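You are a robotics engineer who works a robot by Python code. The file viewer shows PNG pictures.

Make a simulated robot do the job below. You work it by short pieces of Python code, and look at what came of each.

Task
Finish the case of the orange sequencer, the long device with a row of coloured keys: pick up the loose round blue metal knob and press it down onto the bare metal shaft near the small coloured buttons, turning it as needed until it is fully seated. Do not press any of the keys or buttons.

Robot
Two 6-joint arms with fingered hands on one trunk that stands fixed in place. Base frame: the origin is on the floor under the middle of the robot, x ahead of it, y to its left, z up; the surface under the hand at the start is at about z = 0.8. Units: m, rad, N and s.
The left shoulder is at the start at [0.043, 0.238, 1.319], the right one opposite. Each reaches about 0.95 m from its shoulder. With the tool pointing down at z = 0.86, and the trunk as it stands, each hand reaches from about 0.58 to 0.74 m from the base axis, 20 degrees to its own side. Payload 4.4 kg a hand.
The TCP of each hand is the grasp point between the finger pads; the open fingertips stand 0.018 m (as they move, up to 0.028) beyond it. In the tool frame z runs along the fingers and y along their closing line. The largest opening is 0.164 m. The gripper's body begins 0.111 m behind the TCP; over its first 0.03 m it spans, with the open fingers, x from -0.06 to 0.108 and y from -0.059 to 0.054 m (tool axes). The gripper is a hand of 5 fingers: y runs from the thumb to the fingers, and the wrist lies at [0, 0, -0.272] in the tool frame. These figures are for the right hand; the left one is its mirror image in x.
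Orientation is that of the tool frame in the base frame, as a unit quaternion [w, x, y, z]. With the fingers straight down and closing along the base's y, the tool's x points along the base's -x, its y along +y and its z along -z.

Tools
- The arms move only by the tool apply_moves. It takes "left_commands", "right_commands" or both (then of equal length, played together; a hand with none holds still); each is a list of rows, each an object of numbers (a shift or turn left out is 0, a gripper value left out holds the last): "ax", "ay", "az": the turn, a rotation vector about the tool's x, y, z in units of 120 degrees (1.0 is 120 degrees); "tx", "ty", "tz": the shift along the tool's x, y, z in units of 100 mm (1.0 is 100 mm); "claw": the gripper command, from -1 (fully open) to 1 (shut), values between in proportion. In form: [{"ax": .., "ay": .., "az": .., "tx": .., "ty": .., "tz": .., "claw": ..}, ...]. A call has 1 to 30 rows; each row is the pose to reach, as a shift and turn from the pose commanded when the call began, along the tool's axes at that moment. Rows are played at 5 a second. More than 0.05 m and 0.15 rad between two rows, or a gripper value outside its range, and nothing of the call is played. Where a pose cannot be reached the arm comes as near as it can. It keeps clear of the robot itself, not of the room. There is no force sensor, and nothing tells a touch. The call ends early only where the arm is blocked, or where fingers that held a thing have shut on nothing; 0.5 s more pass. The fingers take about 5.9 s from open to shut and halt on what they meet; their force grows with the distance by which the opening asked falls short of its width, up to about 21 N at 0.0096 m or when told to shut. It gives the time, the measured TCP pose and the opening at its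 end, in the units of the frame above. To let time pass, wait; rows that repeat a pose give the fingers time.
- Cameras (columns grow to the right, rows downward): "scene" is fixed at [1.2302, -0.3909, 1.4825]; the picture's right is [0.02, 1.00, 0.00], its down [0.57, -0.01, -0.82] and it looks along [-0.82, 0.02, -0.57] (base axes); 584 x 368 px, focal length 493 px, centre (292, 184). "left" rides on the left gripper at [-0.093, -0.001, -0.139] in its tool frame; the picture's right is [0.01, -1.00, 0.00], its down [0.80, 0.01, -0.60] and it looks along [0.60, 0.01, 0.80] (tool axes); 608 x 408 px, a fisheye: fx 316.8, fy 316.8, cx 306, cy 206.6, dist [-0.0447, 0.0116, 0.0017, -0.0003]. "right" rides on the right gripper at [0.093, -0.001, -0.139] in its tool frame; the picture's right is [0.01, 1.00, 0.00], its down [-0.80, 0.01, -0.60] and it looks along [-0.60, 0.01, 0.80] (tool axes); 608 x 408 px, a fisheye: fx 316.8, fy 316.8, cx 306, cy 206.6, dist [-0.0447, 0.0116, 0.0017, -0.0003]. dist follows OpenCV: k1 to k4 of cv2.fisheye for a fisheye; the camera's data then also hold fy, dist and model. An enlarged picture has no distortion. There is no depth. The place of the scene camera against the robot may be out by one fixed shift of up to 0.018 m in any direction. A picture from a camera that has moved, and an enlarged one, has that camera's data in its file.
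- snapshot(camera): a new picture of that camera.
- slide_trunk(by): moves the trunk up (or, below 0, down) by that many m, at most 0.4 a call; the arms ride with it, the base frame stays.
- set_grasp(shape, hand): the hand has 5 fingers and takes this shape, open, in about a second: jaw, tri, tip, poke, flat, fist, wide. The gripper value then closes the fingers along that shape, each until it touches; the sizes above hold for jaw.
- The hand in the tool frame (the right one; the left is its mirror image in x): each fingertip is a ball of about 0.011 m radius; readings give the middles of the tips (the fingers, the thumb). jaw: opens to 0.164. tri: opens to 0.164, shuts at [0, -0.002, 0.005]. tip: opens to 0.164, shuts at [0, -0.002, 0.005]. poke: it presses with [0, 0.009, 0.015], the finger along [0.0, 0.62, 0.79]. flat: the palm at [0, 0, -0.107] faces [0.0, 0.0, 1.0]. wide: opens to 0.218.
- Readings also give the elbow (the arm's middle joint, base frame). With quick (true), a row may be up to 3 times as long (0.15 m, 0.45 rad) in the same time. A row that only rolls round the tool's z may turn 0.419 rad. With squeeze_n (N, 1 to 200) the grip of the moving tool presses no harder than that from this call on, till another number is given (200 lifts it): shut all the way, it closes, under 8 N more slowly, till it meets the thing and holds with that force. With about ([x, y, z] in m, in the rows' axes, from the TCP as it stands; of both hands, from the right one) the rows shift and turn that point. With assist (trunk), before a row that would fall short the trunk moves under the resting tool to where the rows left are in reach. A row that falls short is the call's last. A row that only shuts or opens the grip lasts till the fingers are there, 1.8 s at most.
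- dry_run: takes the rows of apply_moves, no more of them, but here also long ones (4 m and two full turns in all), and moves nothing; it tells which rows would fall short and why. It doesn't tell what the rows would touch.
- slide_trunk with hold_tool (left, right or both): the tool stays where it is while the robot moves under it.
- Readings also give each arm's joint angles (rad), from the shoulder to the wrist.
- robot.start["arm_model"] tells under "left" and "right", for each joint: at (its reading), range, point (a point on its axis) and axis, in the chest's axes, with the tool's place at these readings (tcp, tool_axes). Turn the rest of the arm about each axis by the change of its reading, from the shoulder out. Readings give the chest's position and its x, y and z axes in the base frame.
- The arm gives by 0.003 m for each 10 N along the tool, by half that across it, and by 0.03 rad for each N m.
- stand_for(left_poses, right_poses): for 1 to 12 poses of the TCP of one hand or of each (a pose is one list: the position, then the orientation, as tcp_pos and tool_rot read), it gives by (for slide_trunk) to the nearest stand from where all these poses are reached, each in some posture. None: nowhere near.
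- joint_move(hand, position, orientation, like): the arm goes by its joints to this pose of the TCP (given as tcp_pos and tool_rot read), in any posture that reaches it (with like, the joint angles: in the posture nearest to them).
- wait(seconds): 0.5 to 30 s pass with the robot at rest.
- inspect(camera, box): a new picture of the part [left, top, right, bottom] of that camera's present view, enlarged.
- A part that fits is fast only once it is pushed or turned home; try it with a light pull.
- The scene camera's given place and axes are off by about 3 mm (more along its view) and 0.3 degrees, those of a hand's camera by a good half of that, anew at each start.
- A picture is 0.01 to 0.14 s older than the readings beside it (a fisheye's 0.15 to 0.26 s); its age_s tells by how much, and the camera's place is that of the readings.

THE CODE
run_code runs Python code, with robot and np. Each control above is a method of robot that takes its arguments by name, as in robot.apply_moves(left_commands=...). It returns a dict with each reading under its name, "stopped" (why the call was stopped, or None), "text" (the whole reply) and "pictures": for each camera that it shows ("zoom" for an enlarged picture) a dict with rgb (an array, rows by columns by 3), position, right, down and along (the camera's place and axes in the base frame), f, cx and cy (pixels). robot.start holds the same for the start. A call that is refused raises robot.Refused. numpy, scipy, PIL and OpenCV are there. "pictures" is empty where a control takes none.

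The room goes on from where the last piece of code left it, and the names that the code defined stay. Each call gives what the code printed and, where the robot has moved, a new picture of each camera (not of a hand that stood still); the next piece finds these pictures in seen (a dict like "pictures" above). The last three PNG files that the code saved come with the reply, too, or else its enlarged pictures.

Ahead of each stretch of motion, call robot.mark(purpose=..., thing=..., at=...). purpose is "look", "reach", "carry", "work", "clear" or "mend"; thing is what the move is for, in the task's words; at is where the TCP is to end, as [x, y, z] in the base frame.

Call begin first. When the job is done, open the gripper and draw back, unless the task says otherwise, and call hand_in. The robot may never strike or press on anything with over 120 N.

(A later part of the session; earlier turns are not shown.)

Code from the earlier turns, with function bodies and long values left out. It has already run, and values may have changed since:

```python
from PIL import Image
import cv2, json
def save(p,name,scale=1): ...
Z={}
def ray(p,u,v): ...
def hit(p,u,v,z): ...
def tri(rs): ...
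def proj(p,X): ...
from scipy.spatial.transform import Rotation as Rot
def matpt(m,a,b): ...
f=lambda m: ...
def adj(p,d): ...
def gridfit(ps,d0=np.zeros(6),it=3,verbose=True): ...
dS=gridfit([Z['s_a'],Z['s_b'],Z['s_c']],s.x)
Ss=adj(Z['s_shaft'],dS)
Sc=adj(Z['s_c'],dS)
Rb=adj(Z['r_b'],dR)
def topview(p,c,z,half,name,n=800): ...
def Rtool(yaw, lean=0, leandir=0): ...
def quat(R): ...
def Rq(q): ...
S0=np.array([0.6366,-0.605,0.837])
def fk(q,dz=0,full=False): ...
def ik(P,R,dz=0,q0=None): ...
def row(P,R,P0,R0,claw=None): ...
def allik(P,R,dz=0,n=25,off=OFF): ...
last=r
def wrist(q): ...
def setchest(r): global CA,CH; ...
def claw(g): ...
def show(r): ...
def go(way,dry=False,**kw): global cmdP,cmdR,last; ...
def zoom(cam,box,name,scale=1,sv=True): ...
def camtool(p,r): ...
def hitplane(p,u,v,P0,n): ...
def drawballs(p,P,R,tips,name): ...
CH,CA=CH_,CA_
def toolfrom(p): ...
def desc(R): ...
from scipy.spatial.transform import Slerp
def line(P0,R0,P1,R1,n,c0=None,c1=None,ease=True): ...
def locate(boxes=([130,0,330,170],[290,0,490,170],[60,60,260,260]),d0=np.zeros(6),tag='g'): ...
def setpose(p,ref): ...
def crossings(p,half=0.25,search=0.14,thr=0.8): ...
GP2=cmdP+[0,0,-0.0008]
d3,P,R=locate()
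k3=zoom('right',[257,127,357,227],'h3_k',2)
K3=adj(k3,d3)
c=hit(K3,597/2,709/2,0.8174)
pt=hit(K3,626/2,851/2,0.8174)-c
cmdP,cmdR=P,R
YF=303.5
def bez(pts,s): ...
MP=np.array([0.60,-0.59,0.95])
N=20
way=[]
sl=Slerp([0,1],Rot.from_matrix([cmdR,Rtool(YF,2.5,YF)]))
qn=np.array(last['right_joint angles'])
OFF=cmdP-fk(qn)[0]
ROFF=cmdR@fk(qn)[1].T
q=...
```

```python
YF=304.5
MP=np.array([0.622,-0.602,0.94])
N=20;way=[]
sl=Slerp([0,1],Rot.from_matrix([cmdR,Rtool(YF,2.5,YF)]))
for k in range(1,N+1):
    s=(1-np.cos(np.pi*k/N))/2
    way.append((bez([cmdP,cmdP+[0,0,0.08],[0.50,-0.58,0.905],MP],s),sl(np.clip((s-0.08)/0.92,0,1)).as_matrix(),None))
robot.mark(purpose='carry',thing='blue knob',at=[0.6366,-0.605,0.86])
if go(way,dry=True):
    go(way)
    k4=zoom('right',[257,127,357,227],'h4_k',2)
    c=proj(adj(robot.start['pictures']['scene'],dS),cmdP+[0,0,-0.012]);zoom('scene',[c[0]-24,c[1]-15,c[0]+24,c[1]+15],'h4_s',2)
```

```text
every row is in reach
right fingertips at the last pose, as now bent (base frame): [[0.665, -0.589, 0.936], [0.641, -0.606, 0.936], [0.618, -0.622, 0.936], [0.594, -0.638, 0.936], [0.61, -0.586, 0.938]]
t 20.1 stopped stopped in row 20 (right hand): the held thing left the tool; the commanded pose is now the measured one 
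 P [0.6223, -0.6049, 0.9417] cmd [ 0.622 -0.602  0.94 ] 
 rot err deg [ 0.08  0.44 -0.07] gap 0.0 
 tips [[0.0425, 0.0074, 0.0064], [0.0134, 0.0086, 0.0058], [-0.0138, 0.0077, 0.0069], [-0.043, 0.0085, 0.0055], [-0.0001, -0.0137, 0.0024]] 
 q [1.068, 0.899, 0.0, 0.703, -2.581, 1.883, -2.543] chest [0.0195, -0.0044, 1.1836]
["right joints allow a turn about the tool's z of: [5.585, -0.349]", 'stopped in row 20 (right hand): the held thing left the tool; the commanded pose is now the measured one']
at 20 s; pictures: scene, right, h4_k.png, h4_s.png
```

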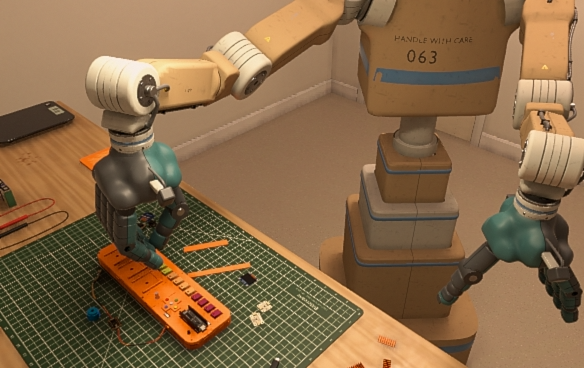

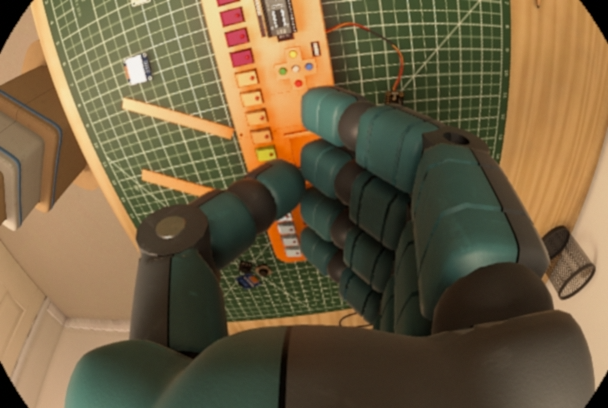

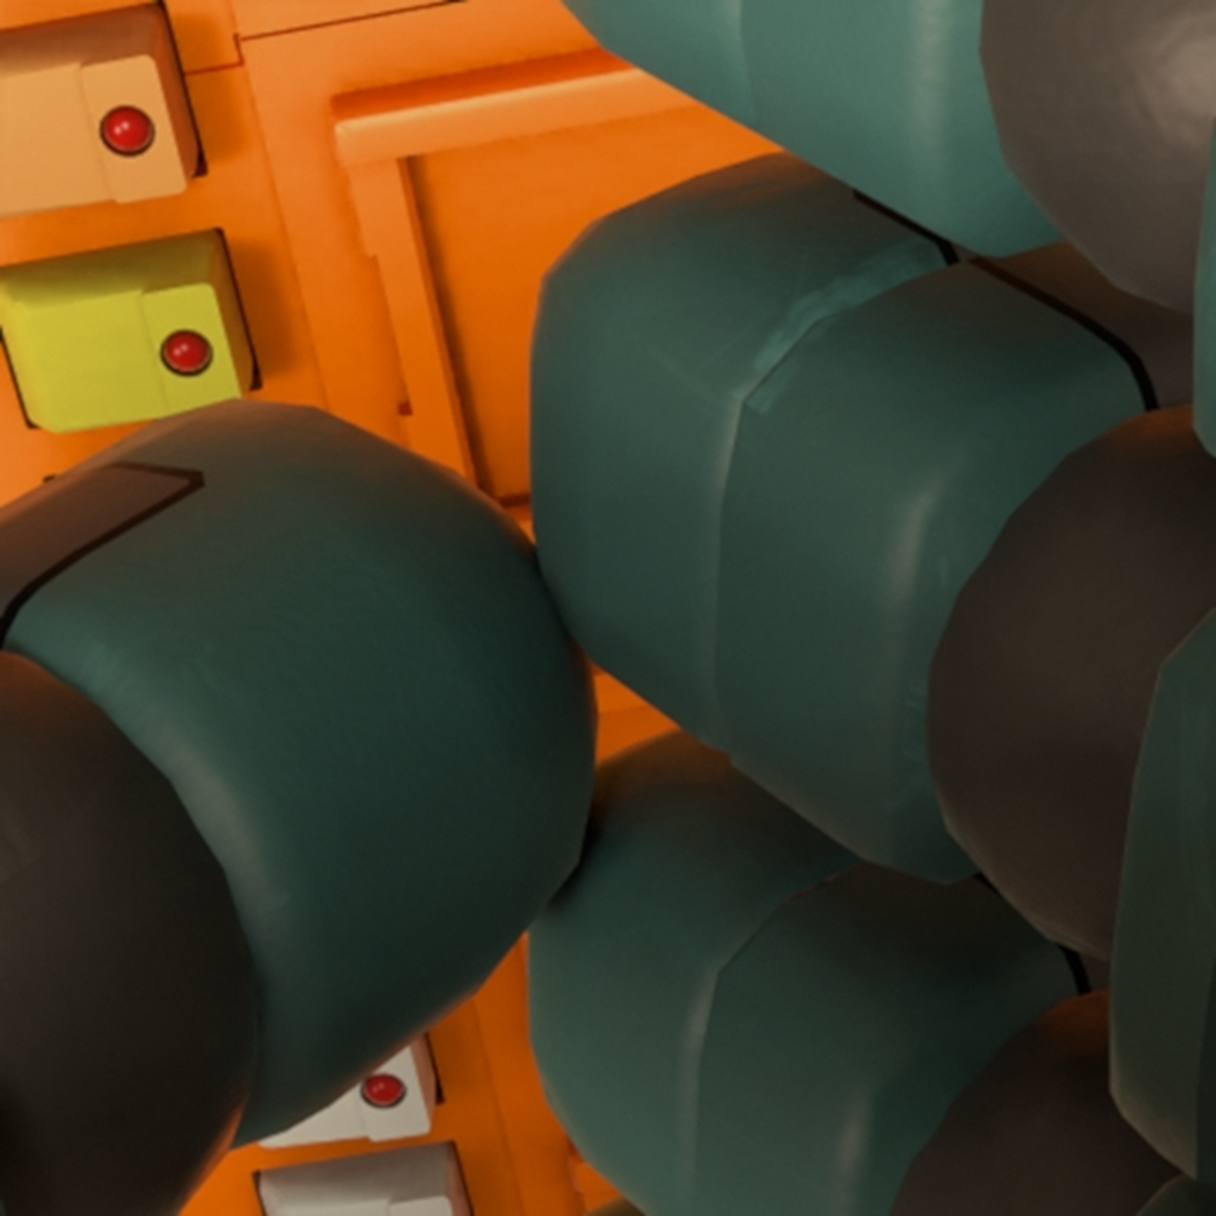

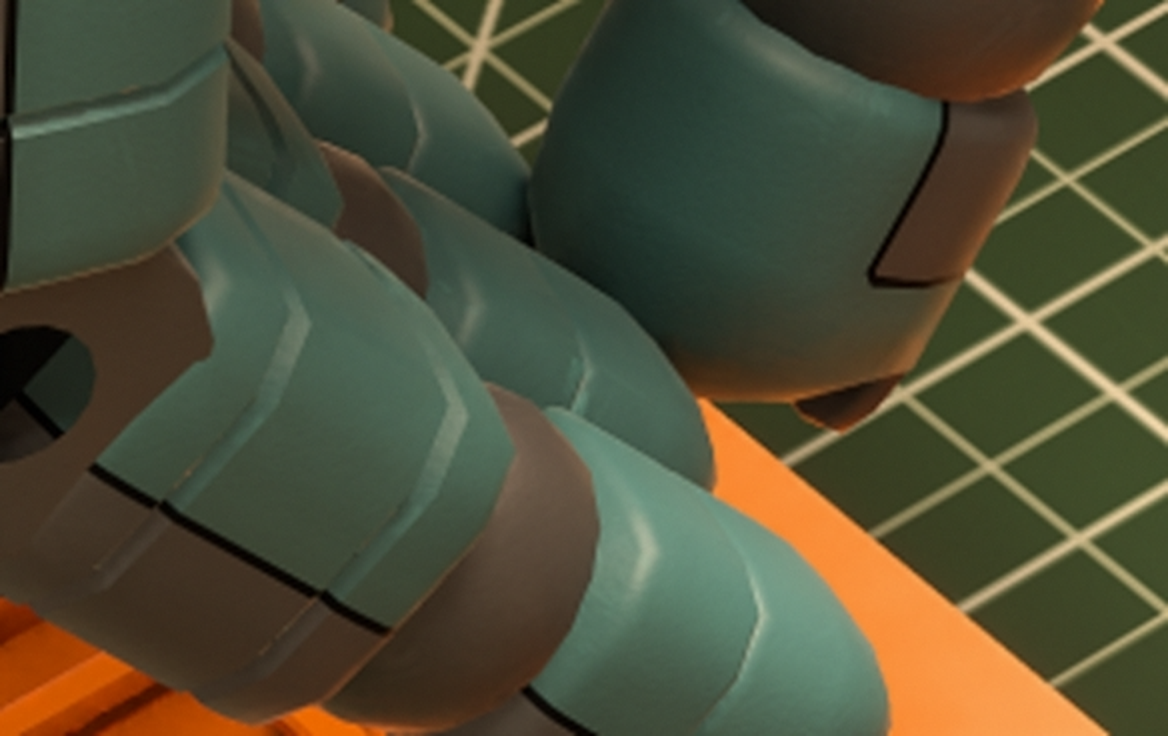

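```python
r=robot.snapshot(camera='scene');save(r['pictures']['scene'],'a.png',2)
zoom('scene',[0,248,190,368],'d_c',2)
zoom('scene',[69,298,117,328],'d_k',2);
```

```text
at 20 s; pictures: a.png, d_c.png, d_k.png
```

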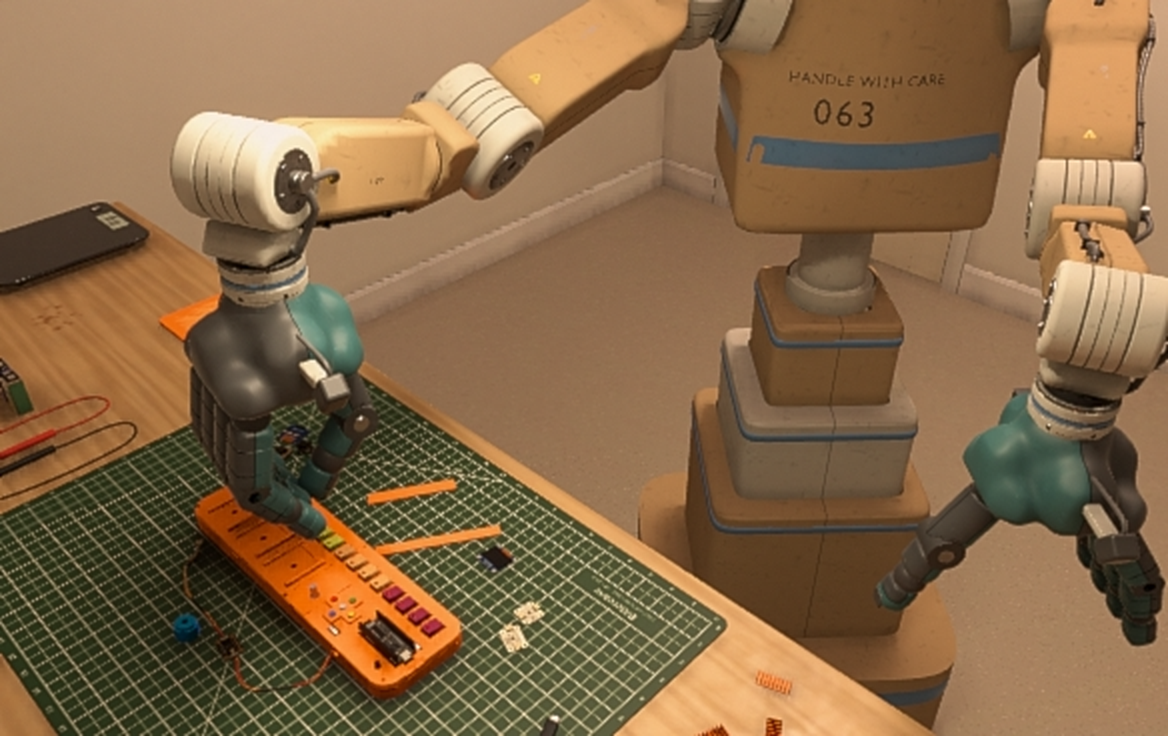

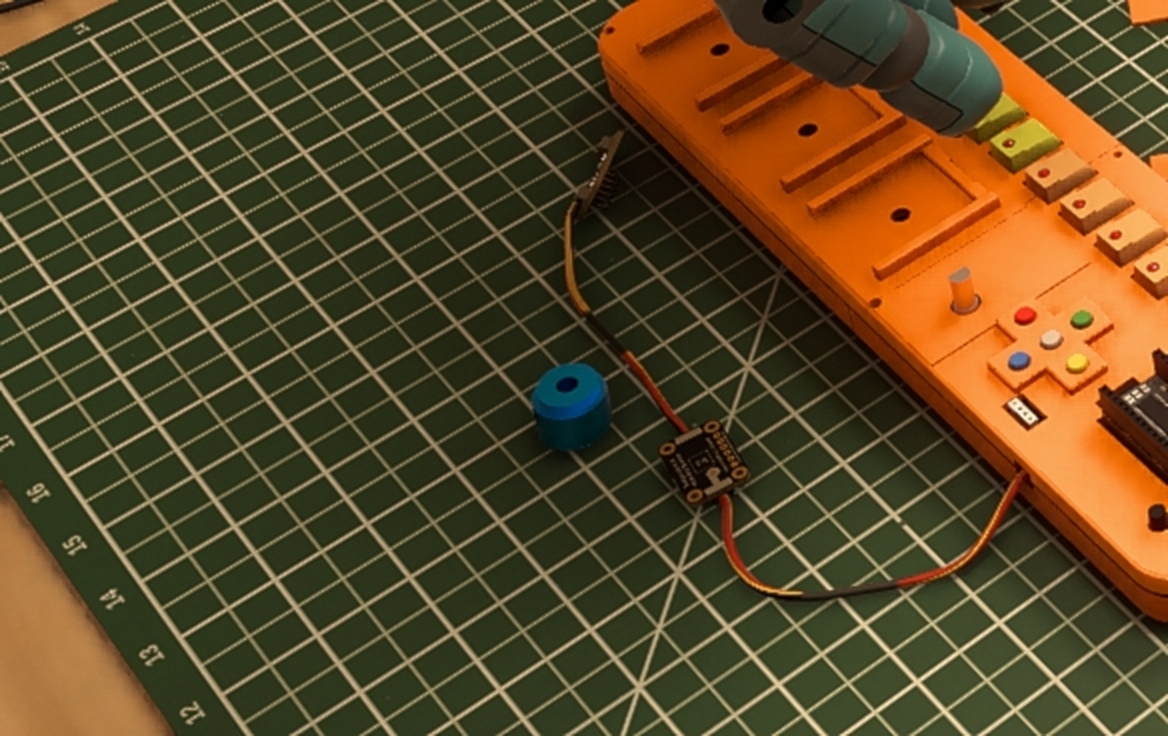

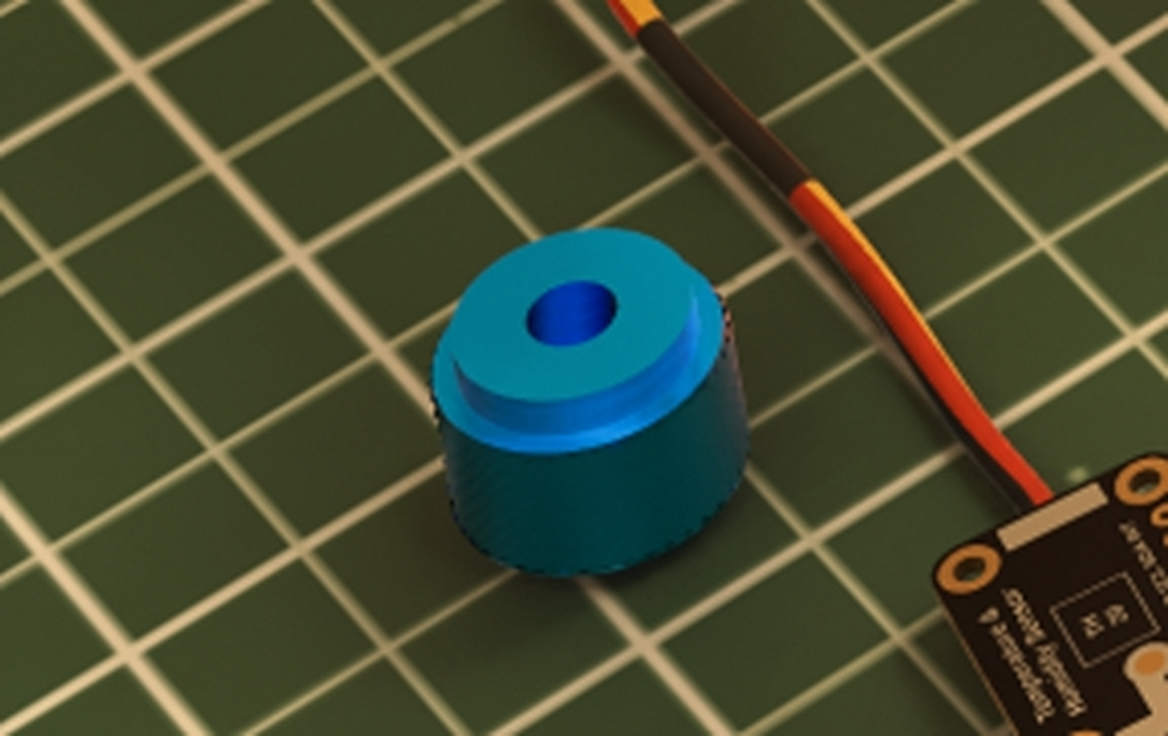

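```python
Dk=adj(Z['d_k'],dS);Dc=adj(Z['d_c'],dS)
KU=hit(Dk,572/2,313/2,0.8173);print(KU)
topview(Dk,KU,0.8173,0.02,'b.png')
pts=[('board hole1',(711,427),(900,764)),('board hole2',(667,449),(880,783)),('board hole3',(694,496),(911,812)),('board hole4',(740,473),(931,794)),('conn1',(688,436),(891,772)),('conn2',(718,487),(922,803)),
('red/black',(624,352),(846,724)),('black/yellow',(587,314),(813,705)),('cable top',(575,205),(793,651)),('lean board top',(620,131),(801,587))]
for n,a,b in pts:
    X,e=tri([ray(Sc,a[0]/2,a[1]/2),ray(Rb,b[0]/2,b[1]/2)]);print(n,X,round(e[0],4))
S_all=adj(robot.start['pictures']['scene'],dS)
w=adj(zoom('scene',[0,170,314,368],'d_w',1,False),dS)
C0=np.array([0.52,-0.76,0.8]);im=topview(w,C0,0.8013,0.25,None,1000).copy()
im2=topview(Rb,C0,0.8013,0.25,None,1000)
mask=im.sum(2)==0;im[mask]=im2[mask]
for v in np.arange(0.3,0.78,0.05):
    y=int((v-C0[0]+0.25)*2000);cv2.line(im,(0,y),(1000,y),(255,255,255),1);cv2.putText(im,'x%.2f'%v,(2,y-3),0,0.5,(255,255,0),1)
for v in np.arange(-1.0,-0.5,0.05):
    x=int((v-C0[1]+0.25)*2000);cv2.line(im,(x,0),(x,1000),(255,255,255),1);cv2.putText(im,'%.2f'%v,(x+2,14),0,0.5,(255,255,0),1)
MAP=im;Image.fromarray(im).save('a.png')
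setchest(last);qn=np.array(last['right_joint angles'])
d4,P,R=locate(boxes=([60,0,230,170],[370,0,510,130]));OFF=P-fk(qn)[0];ROFF=R@fk(qn)[1].T;print(OFF)
CH_,CA_=CH.copy(),CA.copy()
for dz in (0,-0.05,-0.1,-0.15):
    CH=CH_+[-0.066*dz,0,dz];CA=Rot.from_rotvec([0,-0.2525*dz,0]).as_matrix()@CA_
    for lean in range(10,30):
        q,e=ik(np.array([KU[0],KU[1],0.825])-OFF,ROFF.T@Rtool(318,lean,318),0,[1,0.8,0,0.6,-2.6,1.6,-2.4])
        if e<1e-4 and q[3]>0.4: print(dz,lean,q.round(2));break
CH,CA=CH_,CA_
```

```text
[ 0.6572 -0.7133  0.8173]
board hole1 [ 0.6608 -0.6766  0.8024] 0.0012
board hole2 [ 0.6704 -0.6847  0.8051] 0.0003
board hole3 [ 0.6881 -0.6703  0.8072] 0.0012
board hole4 [ 0.6786 -0.6619  0.8046] 0.0001
conn1 [ 0.6648 -0.6808  0.8038] 0.0004
conn2 [ 0.6839 -0.6656  0.8055] 0.0008
red/black [ 0.6338 -0.7063  0.8045] 0.001
black/yellow [ 0.6204 -0.7214  0.8057] 0.0003
cable top [ 0.582  -0.7357  0.8114] 0.0001
lean board top [ 0.5486 -0.735   0.8088] 0.0021
n [137, 91] rms 0.301 d mm/mrad [-0.29  1.12 -0.7   0.45  1.77  4.2 ]
tool [ 0.6217 -0.6034  0.9396] yaw 304.49 fingers-up 2.23 index-up -0.32 | nominal [ 0.622  -0.6043  0.9402]
[ 0.0063 -0.0039 -0.0098]
0 20 [ 0.96  0.89  0.    0.44 -2.61  1.26 -2.92]
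-0.05 18 [ 1.04  0.93  0.    0.45 -2.62  1.37 -2.94]
-0.1 17 [ 1.12  0.97  0.    0.46 -2.63  1.47 -2.95]
-0.15 17 [ 1.2   1.01  0.    0.48 -2.65  1.56 -2.96]
at 20 s; pictures: b.png, a.png
```

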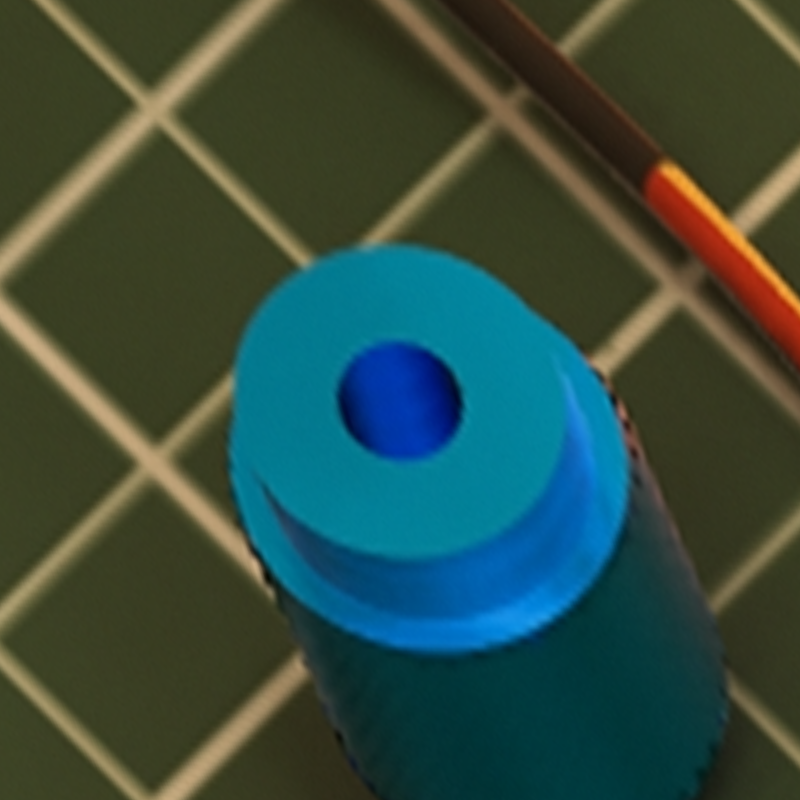

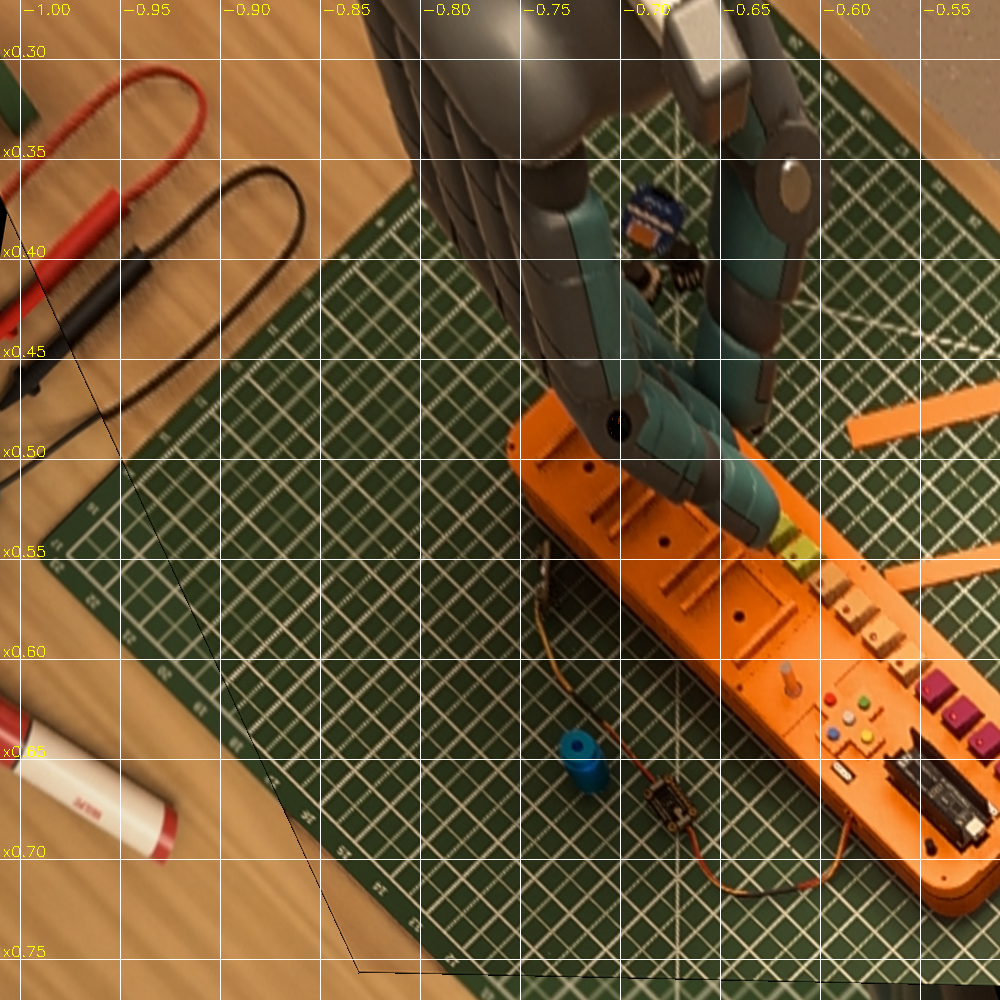

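```python
MATZ=0.8013
def Rlean(yaw,fup=0,iup=0):
    # fup: fingers' side up, iup: index side up (deg)
    return Rtool(yaw)@Rot.from_rotvec([-np.radians(fup),0,0]).as_matrix()@Rot.from_rotvec([0,np.radians(iup),0]).as_matrix()
print(desc(Rlean(15,2,-16)))
TIPI=np.array([0.043,0.093,0.0062]);TIPM=np.array([0.0143,0.093,0.0062]);TIPT=np.array([0,-0.096,0.0025])
def reff(h):
    f=lambda r,z: r+np.sqrt(max(0.0115**2-max(h-z,0)**2,0))
    return max(f(0.010,0.013),f(0.008,0.016))
def rakepose(K,yaw,iup,hI,fup=0,yf=0.093):
    R=Rlean(yaw,fup,iup);ti=TIPI.copy();tm=TIPM.copy();ti[1]=tm[1]=yf
    a=R@ti;b=R@tm;ra=reff(hI);rb=reff(hI+b[2]-a[2]);d=np.linalg.norm((b-a)[:2]);u=(b-a)[:2]/d
    s=(ra**2-rb**2+d*d)/(2*d);n=np.array([-u[1],u[0]]);n*=-np.sign(n@R[:2,1])
    k=a[:2]+u*s+n*np.sqrt(ra**2-s*s)
    P=np.r_[np.array(K[:2])-k,MATZ+hI-a[2]]
    ang=lambda v: np.degrees(np.arctan2(v[1],v[0]))%360
    return P,R,(round(ang(k-a[:2])),round(ang(k-b[:2])))
def trunk(dz):
    global CH,CA
    CH=CH_+[-0.066*dz,0,dz];CA=Rot.from_rotvec([0,-0.2525*dz,0]).as_matrix()@CA_
def IK(P,R,q7=2.3): 
    q,e=ik(np.array(P)-OFF,ROFF.T@R,0,[0.9,1,0,0.8,-2.5,1.6,q7]);return q.round(2),round(e,4)
for dz in (-0.07,-0.1):
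  trunk(dz);print('dz',dz)
  for yaw,iup in ((10,-14),(15,-16),(10,-16),(15,-18)):
    for K in ((0.662,-0.710),(0.63,-0.738),(0.60,-0.765),(0.55,-0.79)):
        P_,R_,n=rakepose(K,yaw,iup,0.0135,1);print(yaw,iup,K,P_.round(3),n,IK(P_,R_),'thumb',(P_+R_@TIPT).round(3))
  for P_,y,l in (((0.42,-0.79,0.825),0,0),((0.40,-0.79,0.825),300,4),((0.40,-0.79,0.87),300,4),((0.53,-0.71,0.87),300,4),((0.6366,-0.605,0.87),300,4),((0.6366,-0.605,0.84),300,4)):
    print(P_,IK(P_,Rlean(y,l),2.3 if y<100 else -2.4))
trunk(0)
```

```text
yaw 15.00 fingers-up 2.00 index-up -15.99
dz -0.07
10 -14 (0.662, -0.71) [ 0.589 -0.748  0.83 ] (237, 150) (array([ 1.03,  1.01,  0.  ,  0.5 , -2.68,  1.57,  2.39]), np.float64(0.0)) thumb [ 0.494 -0.765  0.825]
10 -14 (0.63, -0.738) [ 0.557 -0.776  0.83 ] (237, 150) (array([ 0.93,  1.07,  0.  ,  0.57, -2.59,  1.58,  2.37]), np.float64(0.0)) thumb [ 0.462 -0.793  0.825]
10 -14 (0.6, -0.765) [ 0.527 -0.803  0.83 ] (237, 150) (array([ 0.87,  1.13,  0.  ,  0.58, -2.52,  1.57,  2.33]), np.float64(0.0)) thumb [ 0.432 -0.82   0.825]
10 -14 (0.55, -0.79) [ 0.477 -0.828  0.83 ] (237, 150) (array([ 0.67,  1.24,  0.  ,  0.73, -2.34,  1.57,  2.35]), np.float64(0.0)) thumb [ 0.382 -0.845  0.825]
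15 -16 (0.662, -0.71) [ 0.592 -0.753  0.831] (244, 156) (array([ 0.98,  1.02,  0.  ,  0.58, -2.66,  1.56,  2.33]), np.float64(0.0)) thumb [ 0.499 -0.779  0.827]
15 -16 (0.63, -0.738) [ 0.56  -0.781  0.831] (244, 156) (array([ 0.89,  1.08,  0.  ,  0.63, -2.57,  1.56,  2.31]), np.float64(0.0)) thumb [ 0.467 -0.807  0.827]
15 -16 (0.6, -0.765) [ 0.53  -0.808  0.831] (244, 156) (array([ 0.82,  1.15,  0.  ,  0.64, -2.49,  1.54,  2.27]), np.float64(0.0)) thumb [ 0.437 -0.834  0.827]
15 -16 (0.55, -0.79) [ 0.48  -0.833  0.831] (244, 156) (array([ 0.63,  1.25,  0.  ,  0.77, -2.31,  1.54,  2.29]), np.float64(0.0)) thumb [ 0.387 -0.859  0.827]
10 -16 (0.662, -0.71) [ 0.588 -0.747  0.831] (239, 151) (array([ 0.96,  1.01,  0.  ,  0.62, -2.67,  1.59,  2.44]), np.float64(0.0)) thumb [ 0.494 -0.764  0.827]
10 -16 (0.63, -0.738) [ 0.556 -0.775  0.831] (239, 151) (array([ 0.87,  1.08,  0.  ,  0.67, -2.58,  1.6 ,  2.42]), np.float64(0.0)) thumb [ 0.462 -0.792  0.827]
10 -16 (0.6, -0.765) [ 0.526 -0.802  0.831] (239, 151) (array([ 0.8 ,  1.14,  0.  ,  0.69, -2.5 ,  1.58,  2.39]), np.float64(0.0)) thumb [ 0.432 -0.819  0.827]
10 -16 (0.55, -0.79) [ 0.476 -0.827  0.831] (239, 151) (array([ 0.61,  1.25,  0.  ,  0.81, -2.32,  1.57,  2.41]), np.float64(0.0)) thumb [ 0.382 -0.844  0.827]
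15 -18 (0.662, -0.71) [ 0.591 -0.752  0.832] (245, 157) (array([ 0.92,  1.02,  0.  ,  0.68, -2.65,  1.57,  2.38]), np.float64(0.0)) thumb [ 0.499 -0.778  0.828]
15 -18 (0.63, -0.738) [ 0.559 -0.78   0.832] (245, 157) (array([ 0.83,  1.09,  0.  ,  0.73, -2.56,  1.57,  2.36]), np.float64(0.0)) thumb [ 0.467 -0.806  0.828]
15 -18 (0.6, -0.765) [ 0.529 -0.807  0.832] (245, 157) (array([ 0.76,  1.15,  0.  ,  0.74, -2.48,  1.55,  2.33]), np.float64(0.0)) thumb [ 0.437 -0.833  0.828]
15 -18 (0.55, -0.79) [ 0.479 -0.832  0.832] (245, 157) (array([ 0.57,  1.27,  0.  ,  0.85, -2.29,  1.53,  2.34]), np.float64(0.0)) thumb [ 0.387 -0.858  0.828]
(0.42, -0.79, 0.825) (array([ 0.55,  1.32,  0.  ,  0.75, -2.05,  1.73,  2.5 ]), np.float64(0.0))
(0.4, -0.79, 0.825) (array([ 0.28,  1.44,  0.  ,  0.99, -1.83,  1.61, -2.59]), np.float64(0.0))
(0.4, -0.79, 0.87) (array([ 0.32,  1.5 ,  0.  ,  0.98, -1.8 ,  1.67, -2.6 ]), np.float64(0.0))
(0.53, -0.71, 0.87) (array([ 0.81,  1.16,  0.  ,  0.86, -2.31,  1.85, -2.54]), np.float64(0.0))
(0.6366, -0.605, 0.87) (array([ 1.1 ,  0.89,  0.  ,  0.69, -2.61,  1.85, -2.47]), np.float64(0.0))
(0.6366, -0.605, 0.84) (array([ 1.05,  0.88,  0.  ,  0.69, -2.6 ,  1.81, -2.46]), np.float64(0.0))
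dz -0.1
10 -14 (0.662, -0.71) [ 0.589 -0.748  0.83 ] (237, 150) (array([ 1.06,  1.03,  0.  ,  0.54, -2.68,  1.63,  2.39]), np.float64(0.0)) thumb [ 0.494 -0.765  0.825]
10 -14 (0.63, -0.738) [ 0.557 -0.776  0.83 ] (237, 150) (array([ 0.97,  1.1 ,  0.  ,  0.6 , -2.59,  1.63,  2.37]), np.float64(0.0)) thumb [ 0.462 -0.793  0.825]
10 -14 (0.6, -0.765) [ 0.527 -0.803  0.83 ] (237, 150) (array([ 0.9 ,  1.16,  0.  ,  0.61, -2.52,  1.62,  2.33]), np.float64(0.0)) thumb [ 0.432 -0.82   0.825]
10 -14 (0.55, -0.79) [ 0.477 -0.828  0.83 ] (237, 150) (array([ 0.7 ,  1.28,  0.  ,  0.74, -2.33,  1.63,  2.35]), np.float64(0.0)) thumb [ 0.382 -0.845  0.825]
15 -16 (0.662, -0.71) [ 0.592 -0.753  0.831] (244, 156) (array([ 1.01,  1.04,  0.  ,  0.6 , -2.66,  1.61,  2.33]), np.float64(0.0)) thumb [ 0.499 -0.779  0.827]
15 -16 (0.63, -0.738) [ 0.56  -0.781  0.831] (244, 156) (array([ 0.92,  1.11,  0.  ,  0.65, -2.57,  1.61,  2.31]), np.float64(0.0)) thumb [ 0.467 -0.807  0.827]
15 -16 (0.6, -0.765) [ 0.53  -0.808  0.831] (244, 156) (array([ 0.86,  1.18,  0.  ,  0.66, -2.49,  1.6 ,  2.27]), np.float64(0.0)) thumb [ 0.437 -0.834  0.827]
15 -16 (0.55, -0.79) [ 0.48  -0.833  0.831] (244, 156) (array([ 0.66,  1.29,  0.  ,  0.79, -2.3 ,  1.59,  2.29]), np.float64(0.0)) thumb [ 0.387 -0.859  0.827]
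10 -16 (0.662, -0.71) [ 0.588 -0.747  0.831] (239, 151) (array([ 0.99,  1.04,  0.  ,  0.65, -2.67,  1.65,  2.44]), np.float64(0.0)) thumb [ 0.494 -0.764  0.827]
10 -16 (0.63, -0.738) [ 0.556 -0.775  0.831] (239, 151) (array([ 0.91,  1.11,  0.  ,  0.7 , -2.58,  1.65,  2.42]), np.float64(0.0)) thumb [ 0.462 -0.792  0.827]
10 -16 (0.6, -0.765) [ 0.526 -0.802  0.831] (239, 151) (array([ 0.84,  1.17,  0.  ,  0.71, -2.5 ,  1.63,  2.38]), np.float64(0.0)) thumb [ 0.432 -0.819  0.827]
10 -16 (0.55, -0.79) [ 0.476 -0.827  0.831] (239, 151) (array([ 0.64,  1.29,  0.  ,  0.83, -2.31,  1.62,  2.4 ]), np.float64(0.0)) thumb [ 0.382 -0.844  0.827]
15 -18 (0.662, -0.71) [ 0.591 -0.752  0.832] (245, 157) (array([ 0.95,  1.05,  0.  ,  0.7 , -2.65,  1.63,  2.37]), np.float64(0.0)) thumb [ 0.499 -0.778  0.828]
15 -18 (0.63, -0.738) [ 0.559 -0.78   0.832] (245, 157) (array([ 0.86,  1.12,  0.  ,  0.75, -2.55,  1.62,  2.35]), np.float64(0.0)) thumb [ 0.467 -0.806  0.828]
15 -18 (0.6, -0.765) [ 0.529 -0.807  0.832] (245, 157) (array([ 0.79,  1.19,  0.  ,  0.76, -2.47,  1.6 ,  2.32]), np.float64(0.0)) thumb [ 0.437 -0.833  0.828]
15 -18 (0.55, -0.79) [ 0.479 -0.832  0.832] (245, 157) (array([ 0.6 ,  1.31,  0.  ,  0.87, -2.28,  1.57,  2.34]), np.float64(0.0)) thumb [ 0.387 -0.858  0.828]
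(0.42, -0.79, 0.825) (array([ 0.58,  1.36,  0.  ,  0.76, -2.04,  1.78,  2.51]), np.float64(0.0))
(0.4, -0.79, 0.825) (array([ 0.29,  1.49,  0.  ,  0.99, -1.79,  1.64, -2.59]), np.float64(0.0))
(0.4, -0.79, 0.87) (array([ 0.36,  1.54,  0.  ,  0.98, -1.78,  1.72, -2.6 ]), np.float64(0.0))
(0.53, -0.71, 0.87) (array([ 0.87,  1.19,  0.  ,  0.86, -2.32,  1.9 , -2.55]), np.float64(0.0))
(0.6366, -0.605, 0.87) (array([ 1.15,  0.91,  0.  ,  0.69, -2.62,  1.9 , -2.47]), np.float64(0.0))
(0.6366, -0.605, 0.84) (array([ 1.09,  0.9 ,  0.  ,  0.71, -2.6 ,  1.86, -2.46]), np.float64(0.0))
at 20 s; pictures: none, as the robot has not moved
```

```python
cmdP,cmdR=P,R
RP,RR,n=rakepose(KU[:2]+0.005*np.array([np.cos(np.radians(5)),np.sin(np.radians(5))]),15,-16,0.014,1);print(RP,n)
robot.mark(purpose='mend',thing='blue knob',at=RP.tolist())
P1=np.array([0.615,-0.6535,0.93]);N=13
way=[(cmdP+(P1-cmdP)*k/N,Rtool(304.5+(215-304.5)*k/N,2.3+5.7*k/N,303),1-0.068*k) for k in range(1,N+1)]
if go(way,dry=True):
    r=go(way); c=proj(r['pictures']['right'],KU) if 'right' in r['pictures'] else proj(robot.snapshot(camera='right')['pictures']['right'],KU);print(c)
    zoom('right',[c[0]-30,max(c[1]-30,0),c[0]+30,c[1]+30],'bore',2)
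```

```text
[ 0.5916 -0.756   0.8315] (244, 156)
every row is in reach
right fingertips at the last pose, as now bent (base frame): [[0.632, -0.694, 0.932], [0.616, -0.67, 0.928], [0.6, -0.648, 0.924], [0.583, -0.624, 0.92], [0.625, -0.647, 0.929]]
t 24.1 stopped None 
 P [0.6135, -0.6527, 0.9333] cmd [ 0.615  -0.6535  0.93  ] 
 rot err deg [-0.09  0.02  0.32] gap 0.0714 
 tips [[0.0431, 0.047, 0.0076], [0.0139, 0.0465, 0.0079], [-0.0139, 0.0473, 0.0067], [-0.0426, 0.0469, 0.0068], [0.0007, -0.0501, 0.003]] 
 q [0.99, 0.951, 0.0, 0.752, -2.573, 1.792, -1.018] chest [0.0193, -0.0047, 1.1836]
["right joints allow a turn about the tool's z of: [4.014, -1.92]"]
[304.858   47.8948]
at 24 s; pictures: scene, right, bore.png
```

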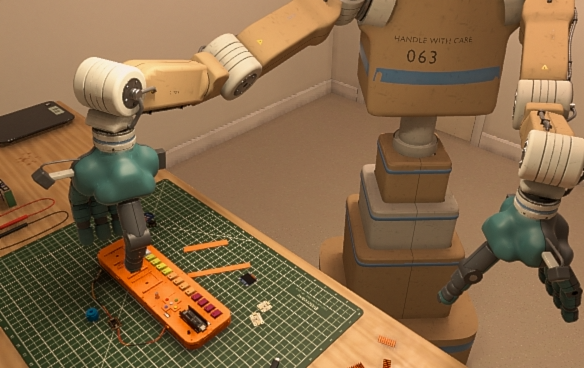

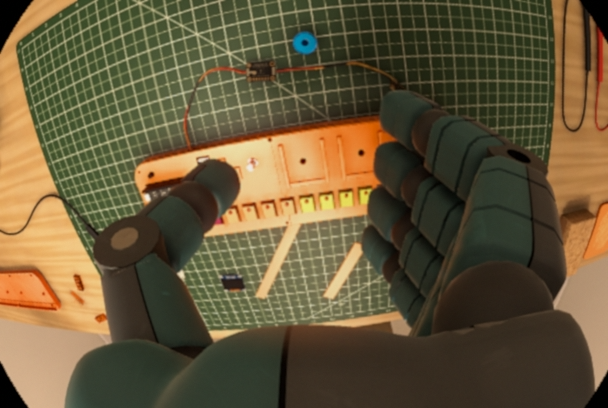

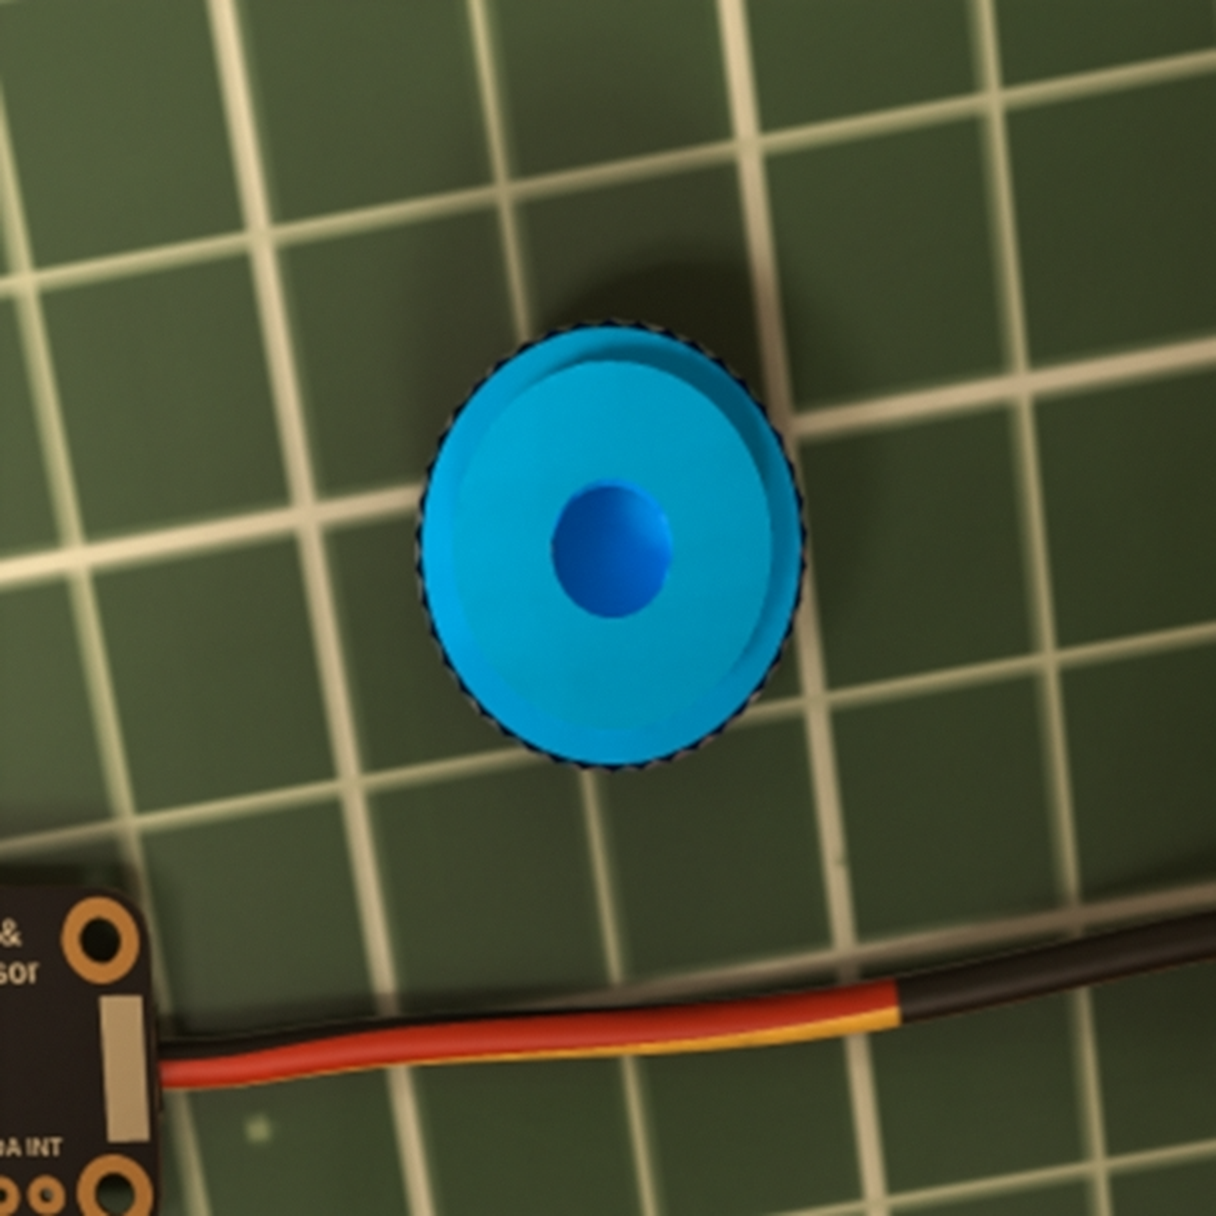

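```python
d5,P,R=locate(boxes=([60,0,230,170],[200,0,370,120],[340,0,490,110],[200,200,370,330]))
b=adj(zoom('right',[225,135,280,190],'sh5',2),d5)
b2=adj(zoom('right',[235,10,415,120],'cab5',2),d5)
s5=adj(zoom('scene',[85,300,133,335],'board5',2),dS)
print(tri([ray(adj(Z['bore'],d5),612/2,548/2),ray(Dk,572/2,313/2)]))
```

```text
n [241, 82, 104, 121] rms 0.233 d mm/mrad [ 0.17  1.9  -1.6   0.06  1.8   3.  ]
tool [ 0.6142 -0.6517  0.9298] yaw 215.25 fingers-up 0.52 index-up 7.99 | nominal [ 0.6145 -0.6535  0.9314]
(array([ 0.6587, -0.714 ,  0.8183]), [np.float64(0.0012737327248465457), np.float64(0.0012737327248465696)])
at 24 s; pictures: sh5.png, cab5.png, board5.png
```

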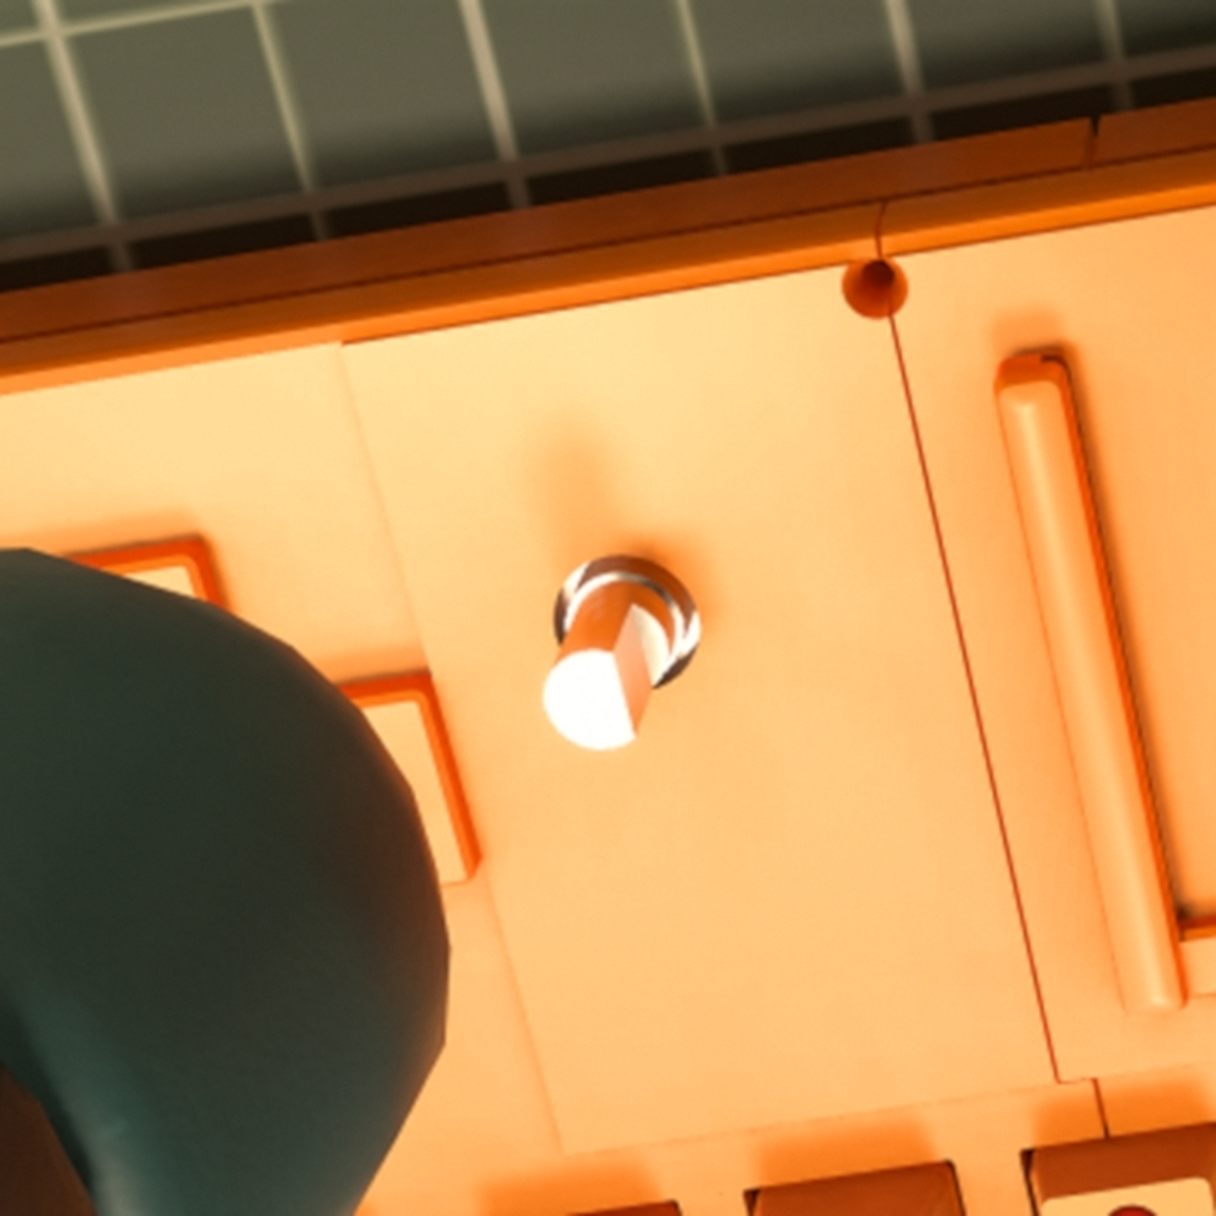

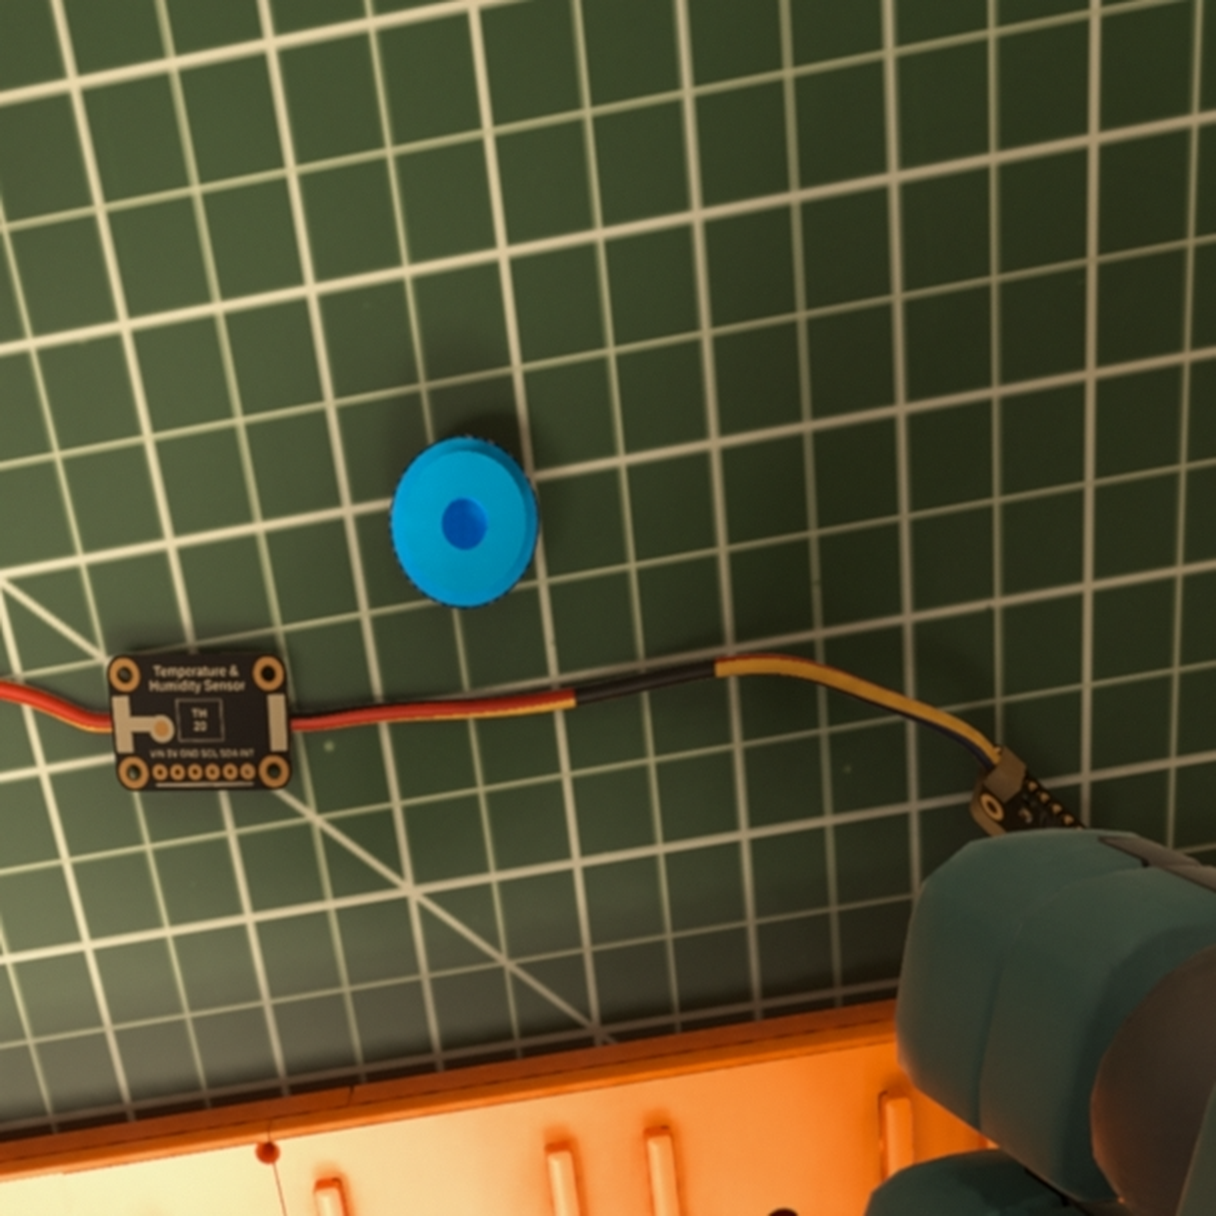

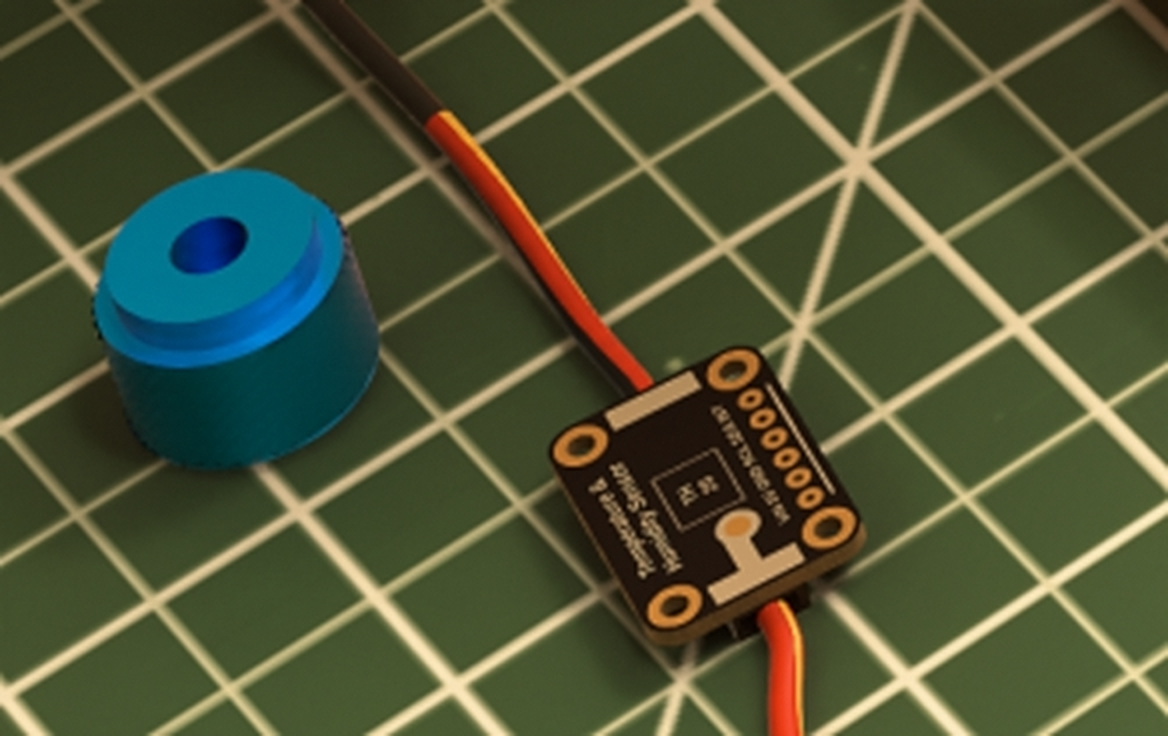

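```python
def T2(p,a,q,b): 
    X,e=tri([ray(p,a[0]/2,a[1]/2),ray(q,b[0]/2,b[1]/2)]);return X,round(e[0]*1000,2)
KU,e=T2(adj(Z['bore'],d5),(612,548),s5,(209,245));print('knob',KU,e)
for n,a,c in [('hole near',(268,674),(580,445)),('hole in',(274,772),(732,369)),('hole far',(123,674),(674,607)),('red/black',(575,699),(435,118))]: print(n,T2(b2,a,s5,c))
print('yellow',T2(b2,(717,668),Sc,(587,314)),T2(b2,(998,757),Sc,(575,205)), hit(b2,790/2,663/2,0.807),hit(b2,900/2,700/2,0.809))
c1,e1=T2(b,(612,651),Ss,(348,312));c2,e2=T2(b,(635,738),Ss,(434,255));print(c1,e1,c2,e2,np.linalg.norm(c1-c2),np.degrees(np.arctan2(*(c2-c1)[1::-1]))+90)
print('base',T2(b,(627,623),Ss,(440,450)))
zt=(c1[2]+c2[2])/2
a=topview(b,S0,zt,0.005,None,500);c=topview(Ss,S0,zt,0.005,None,500)
im=np.hstack([a,c]).copy()
for o in (0,500): cv2.circle(im,(250+o,250),150,(0,0,255),1)
Image.fromarray(im).save('a.png')
```

```text
knob [ 0.6593 -0.715   0.8173] 0.07
hole near (array([ 0.6709, -0.6839,  0.806 ]), np.float64(0.02))
hole in (array([ 0.6633, -0.6737,  0.8059]), np.float64(0.04))
hole far (array([ 0.6875, -0.6718,  0.8059]), np.float64(0.05))
red/black (array([ 0.6336, -0.7071,  0.8035]), np.float64(0.16))
yellow (array([ 0.6198, -0.722 ,  0.805 ]), np.float64(0.05)) (array([ 0.5804, -0.7367,  0.8097]), np.float64(0.03)) [ 0.6121 -0.7285  0.807 ] [ 0.5967 -0.7339  0.809 ]
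[ 0.6368 -0.6082  0.836 ] 0.06 [ 0.6329 -0.6044  0.8361] 0.13 0.005452718781209431 225.52308584369345
base (array([ 0.6359, -0.6053,  0.8241]), np.float64(0.1))
at 24 s; pictures: a.png
```

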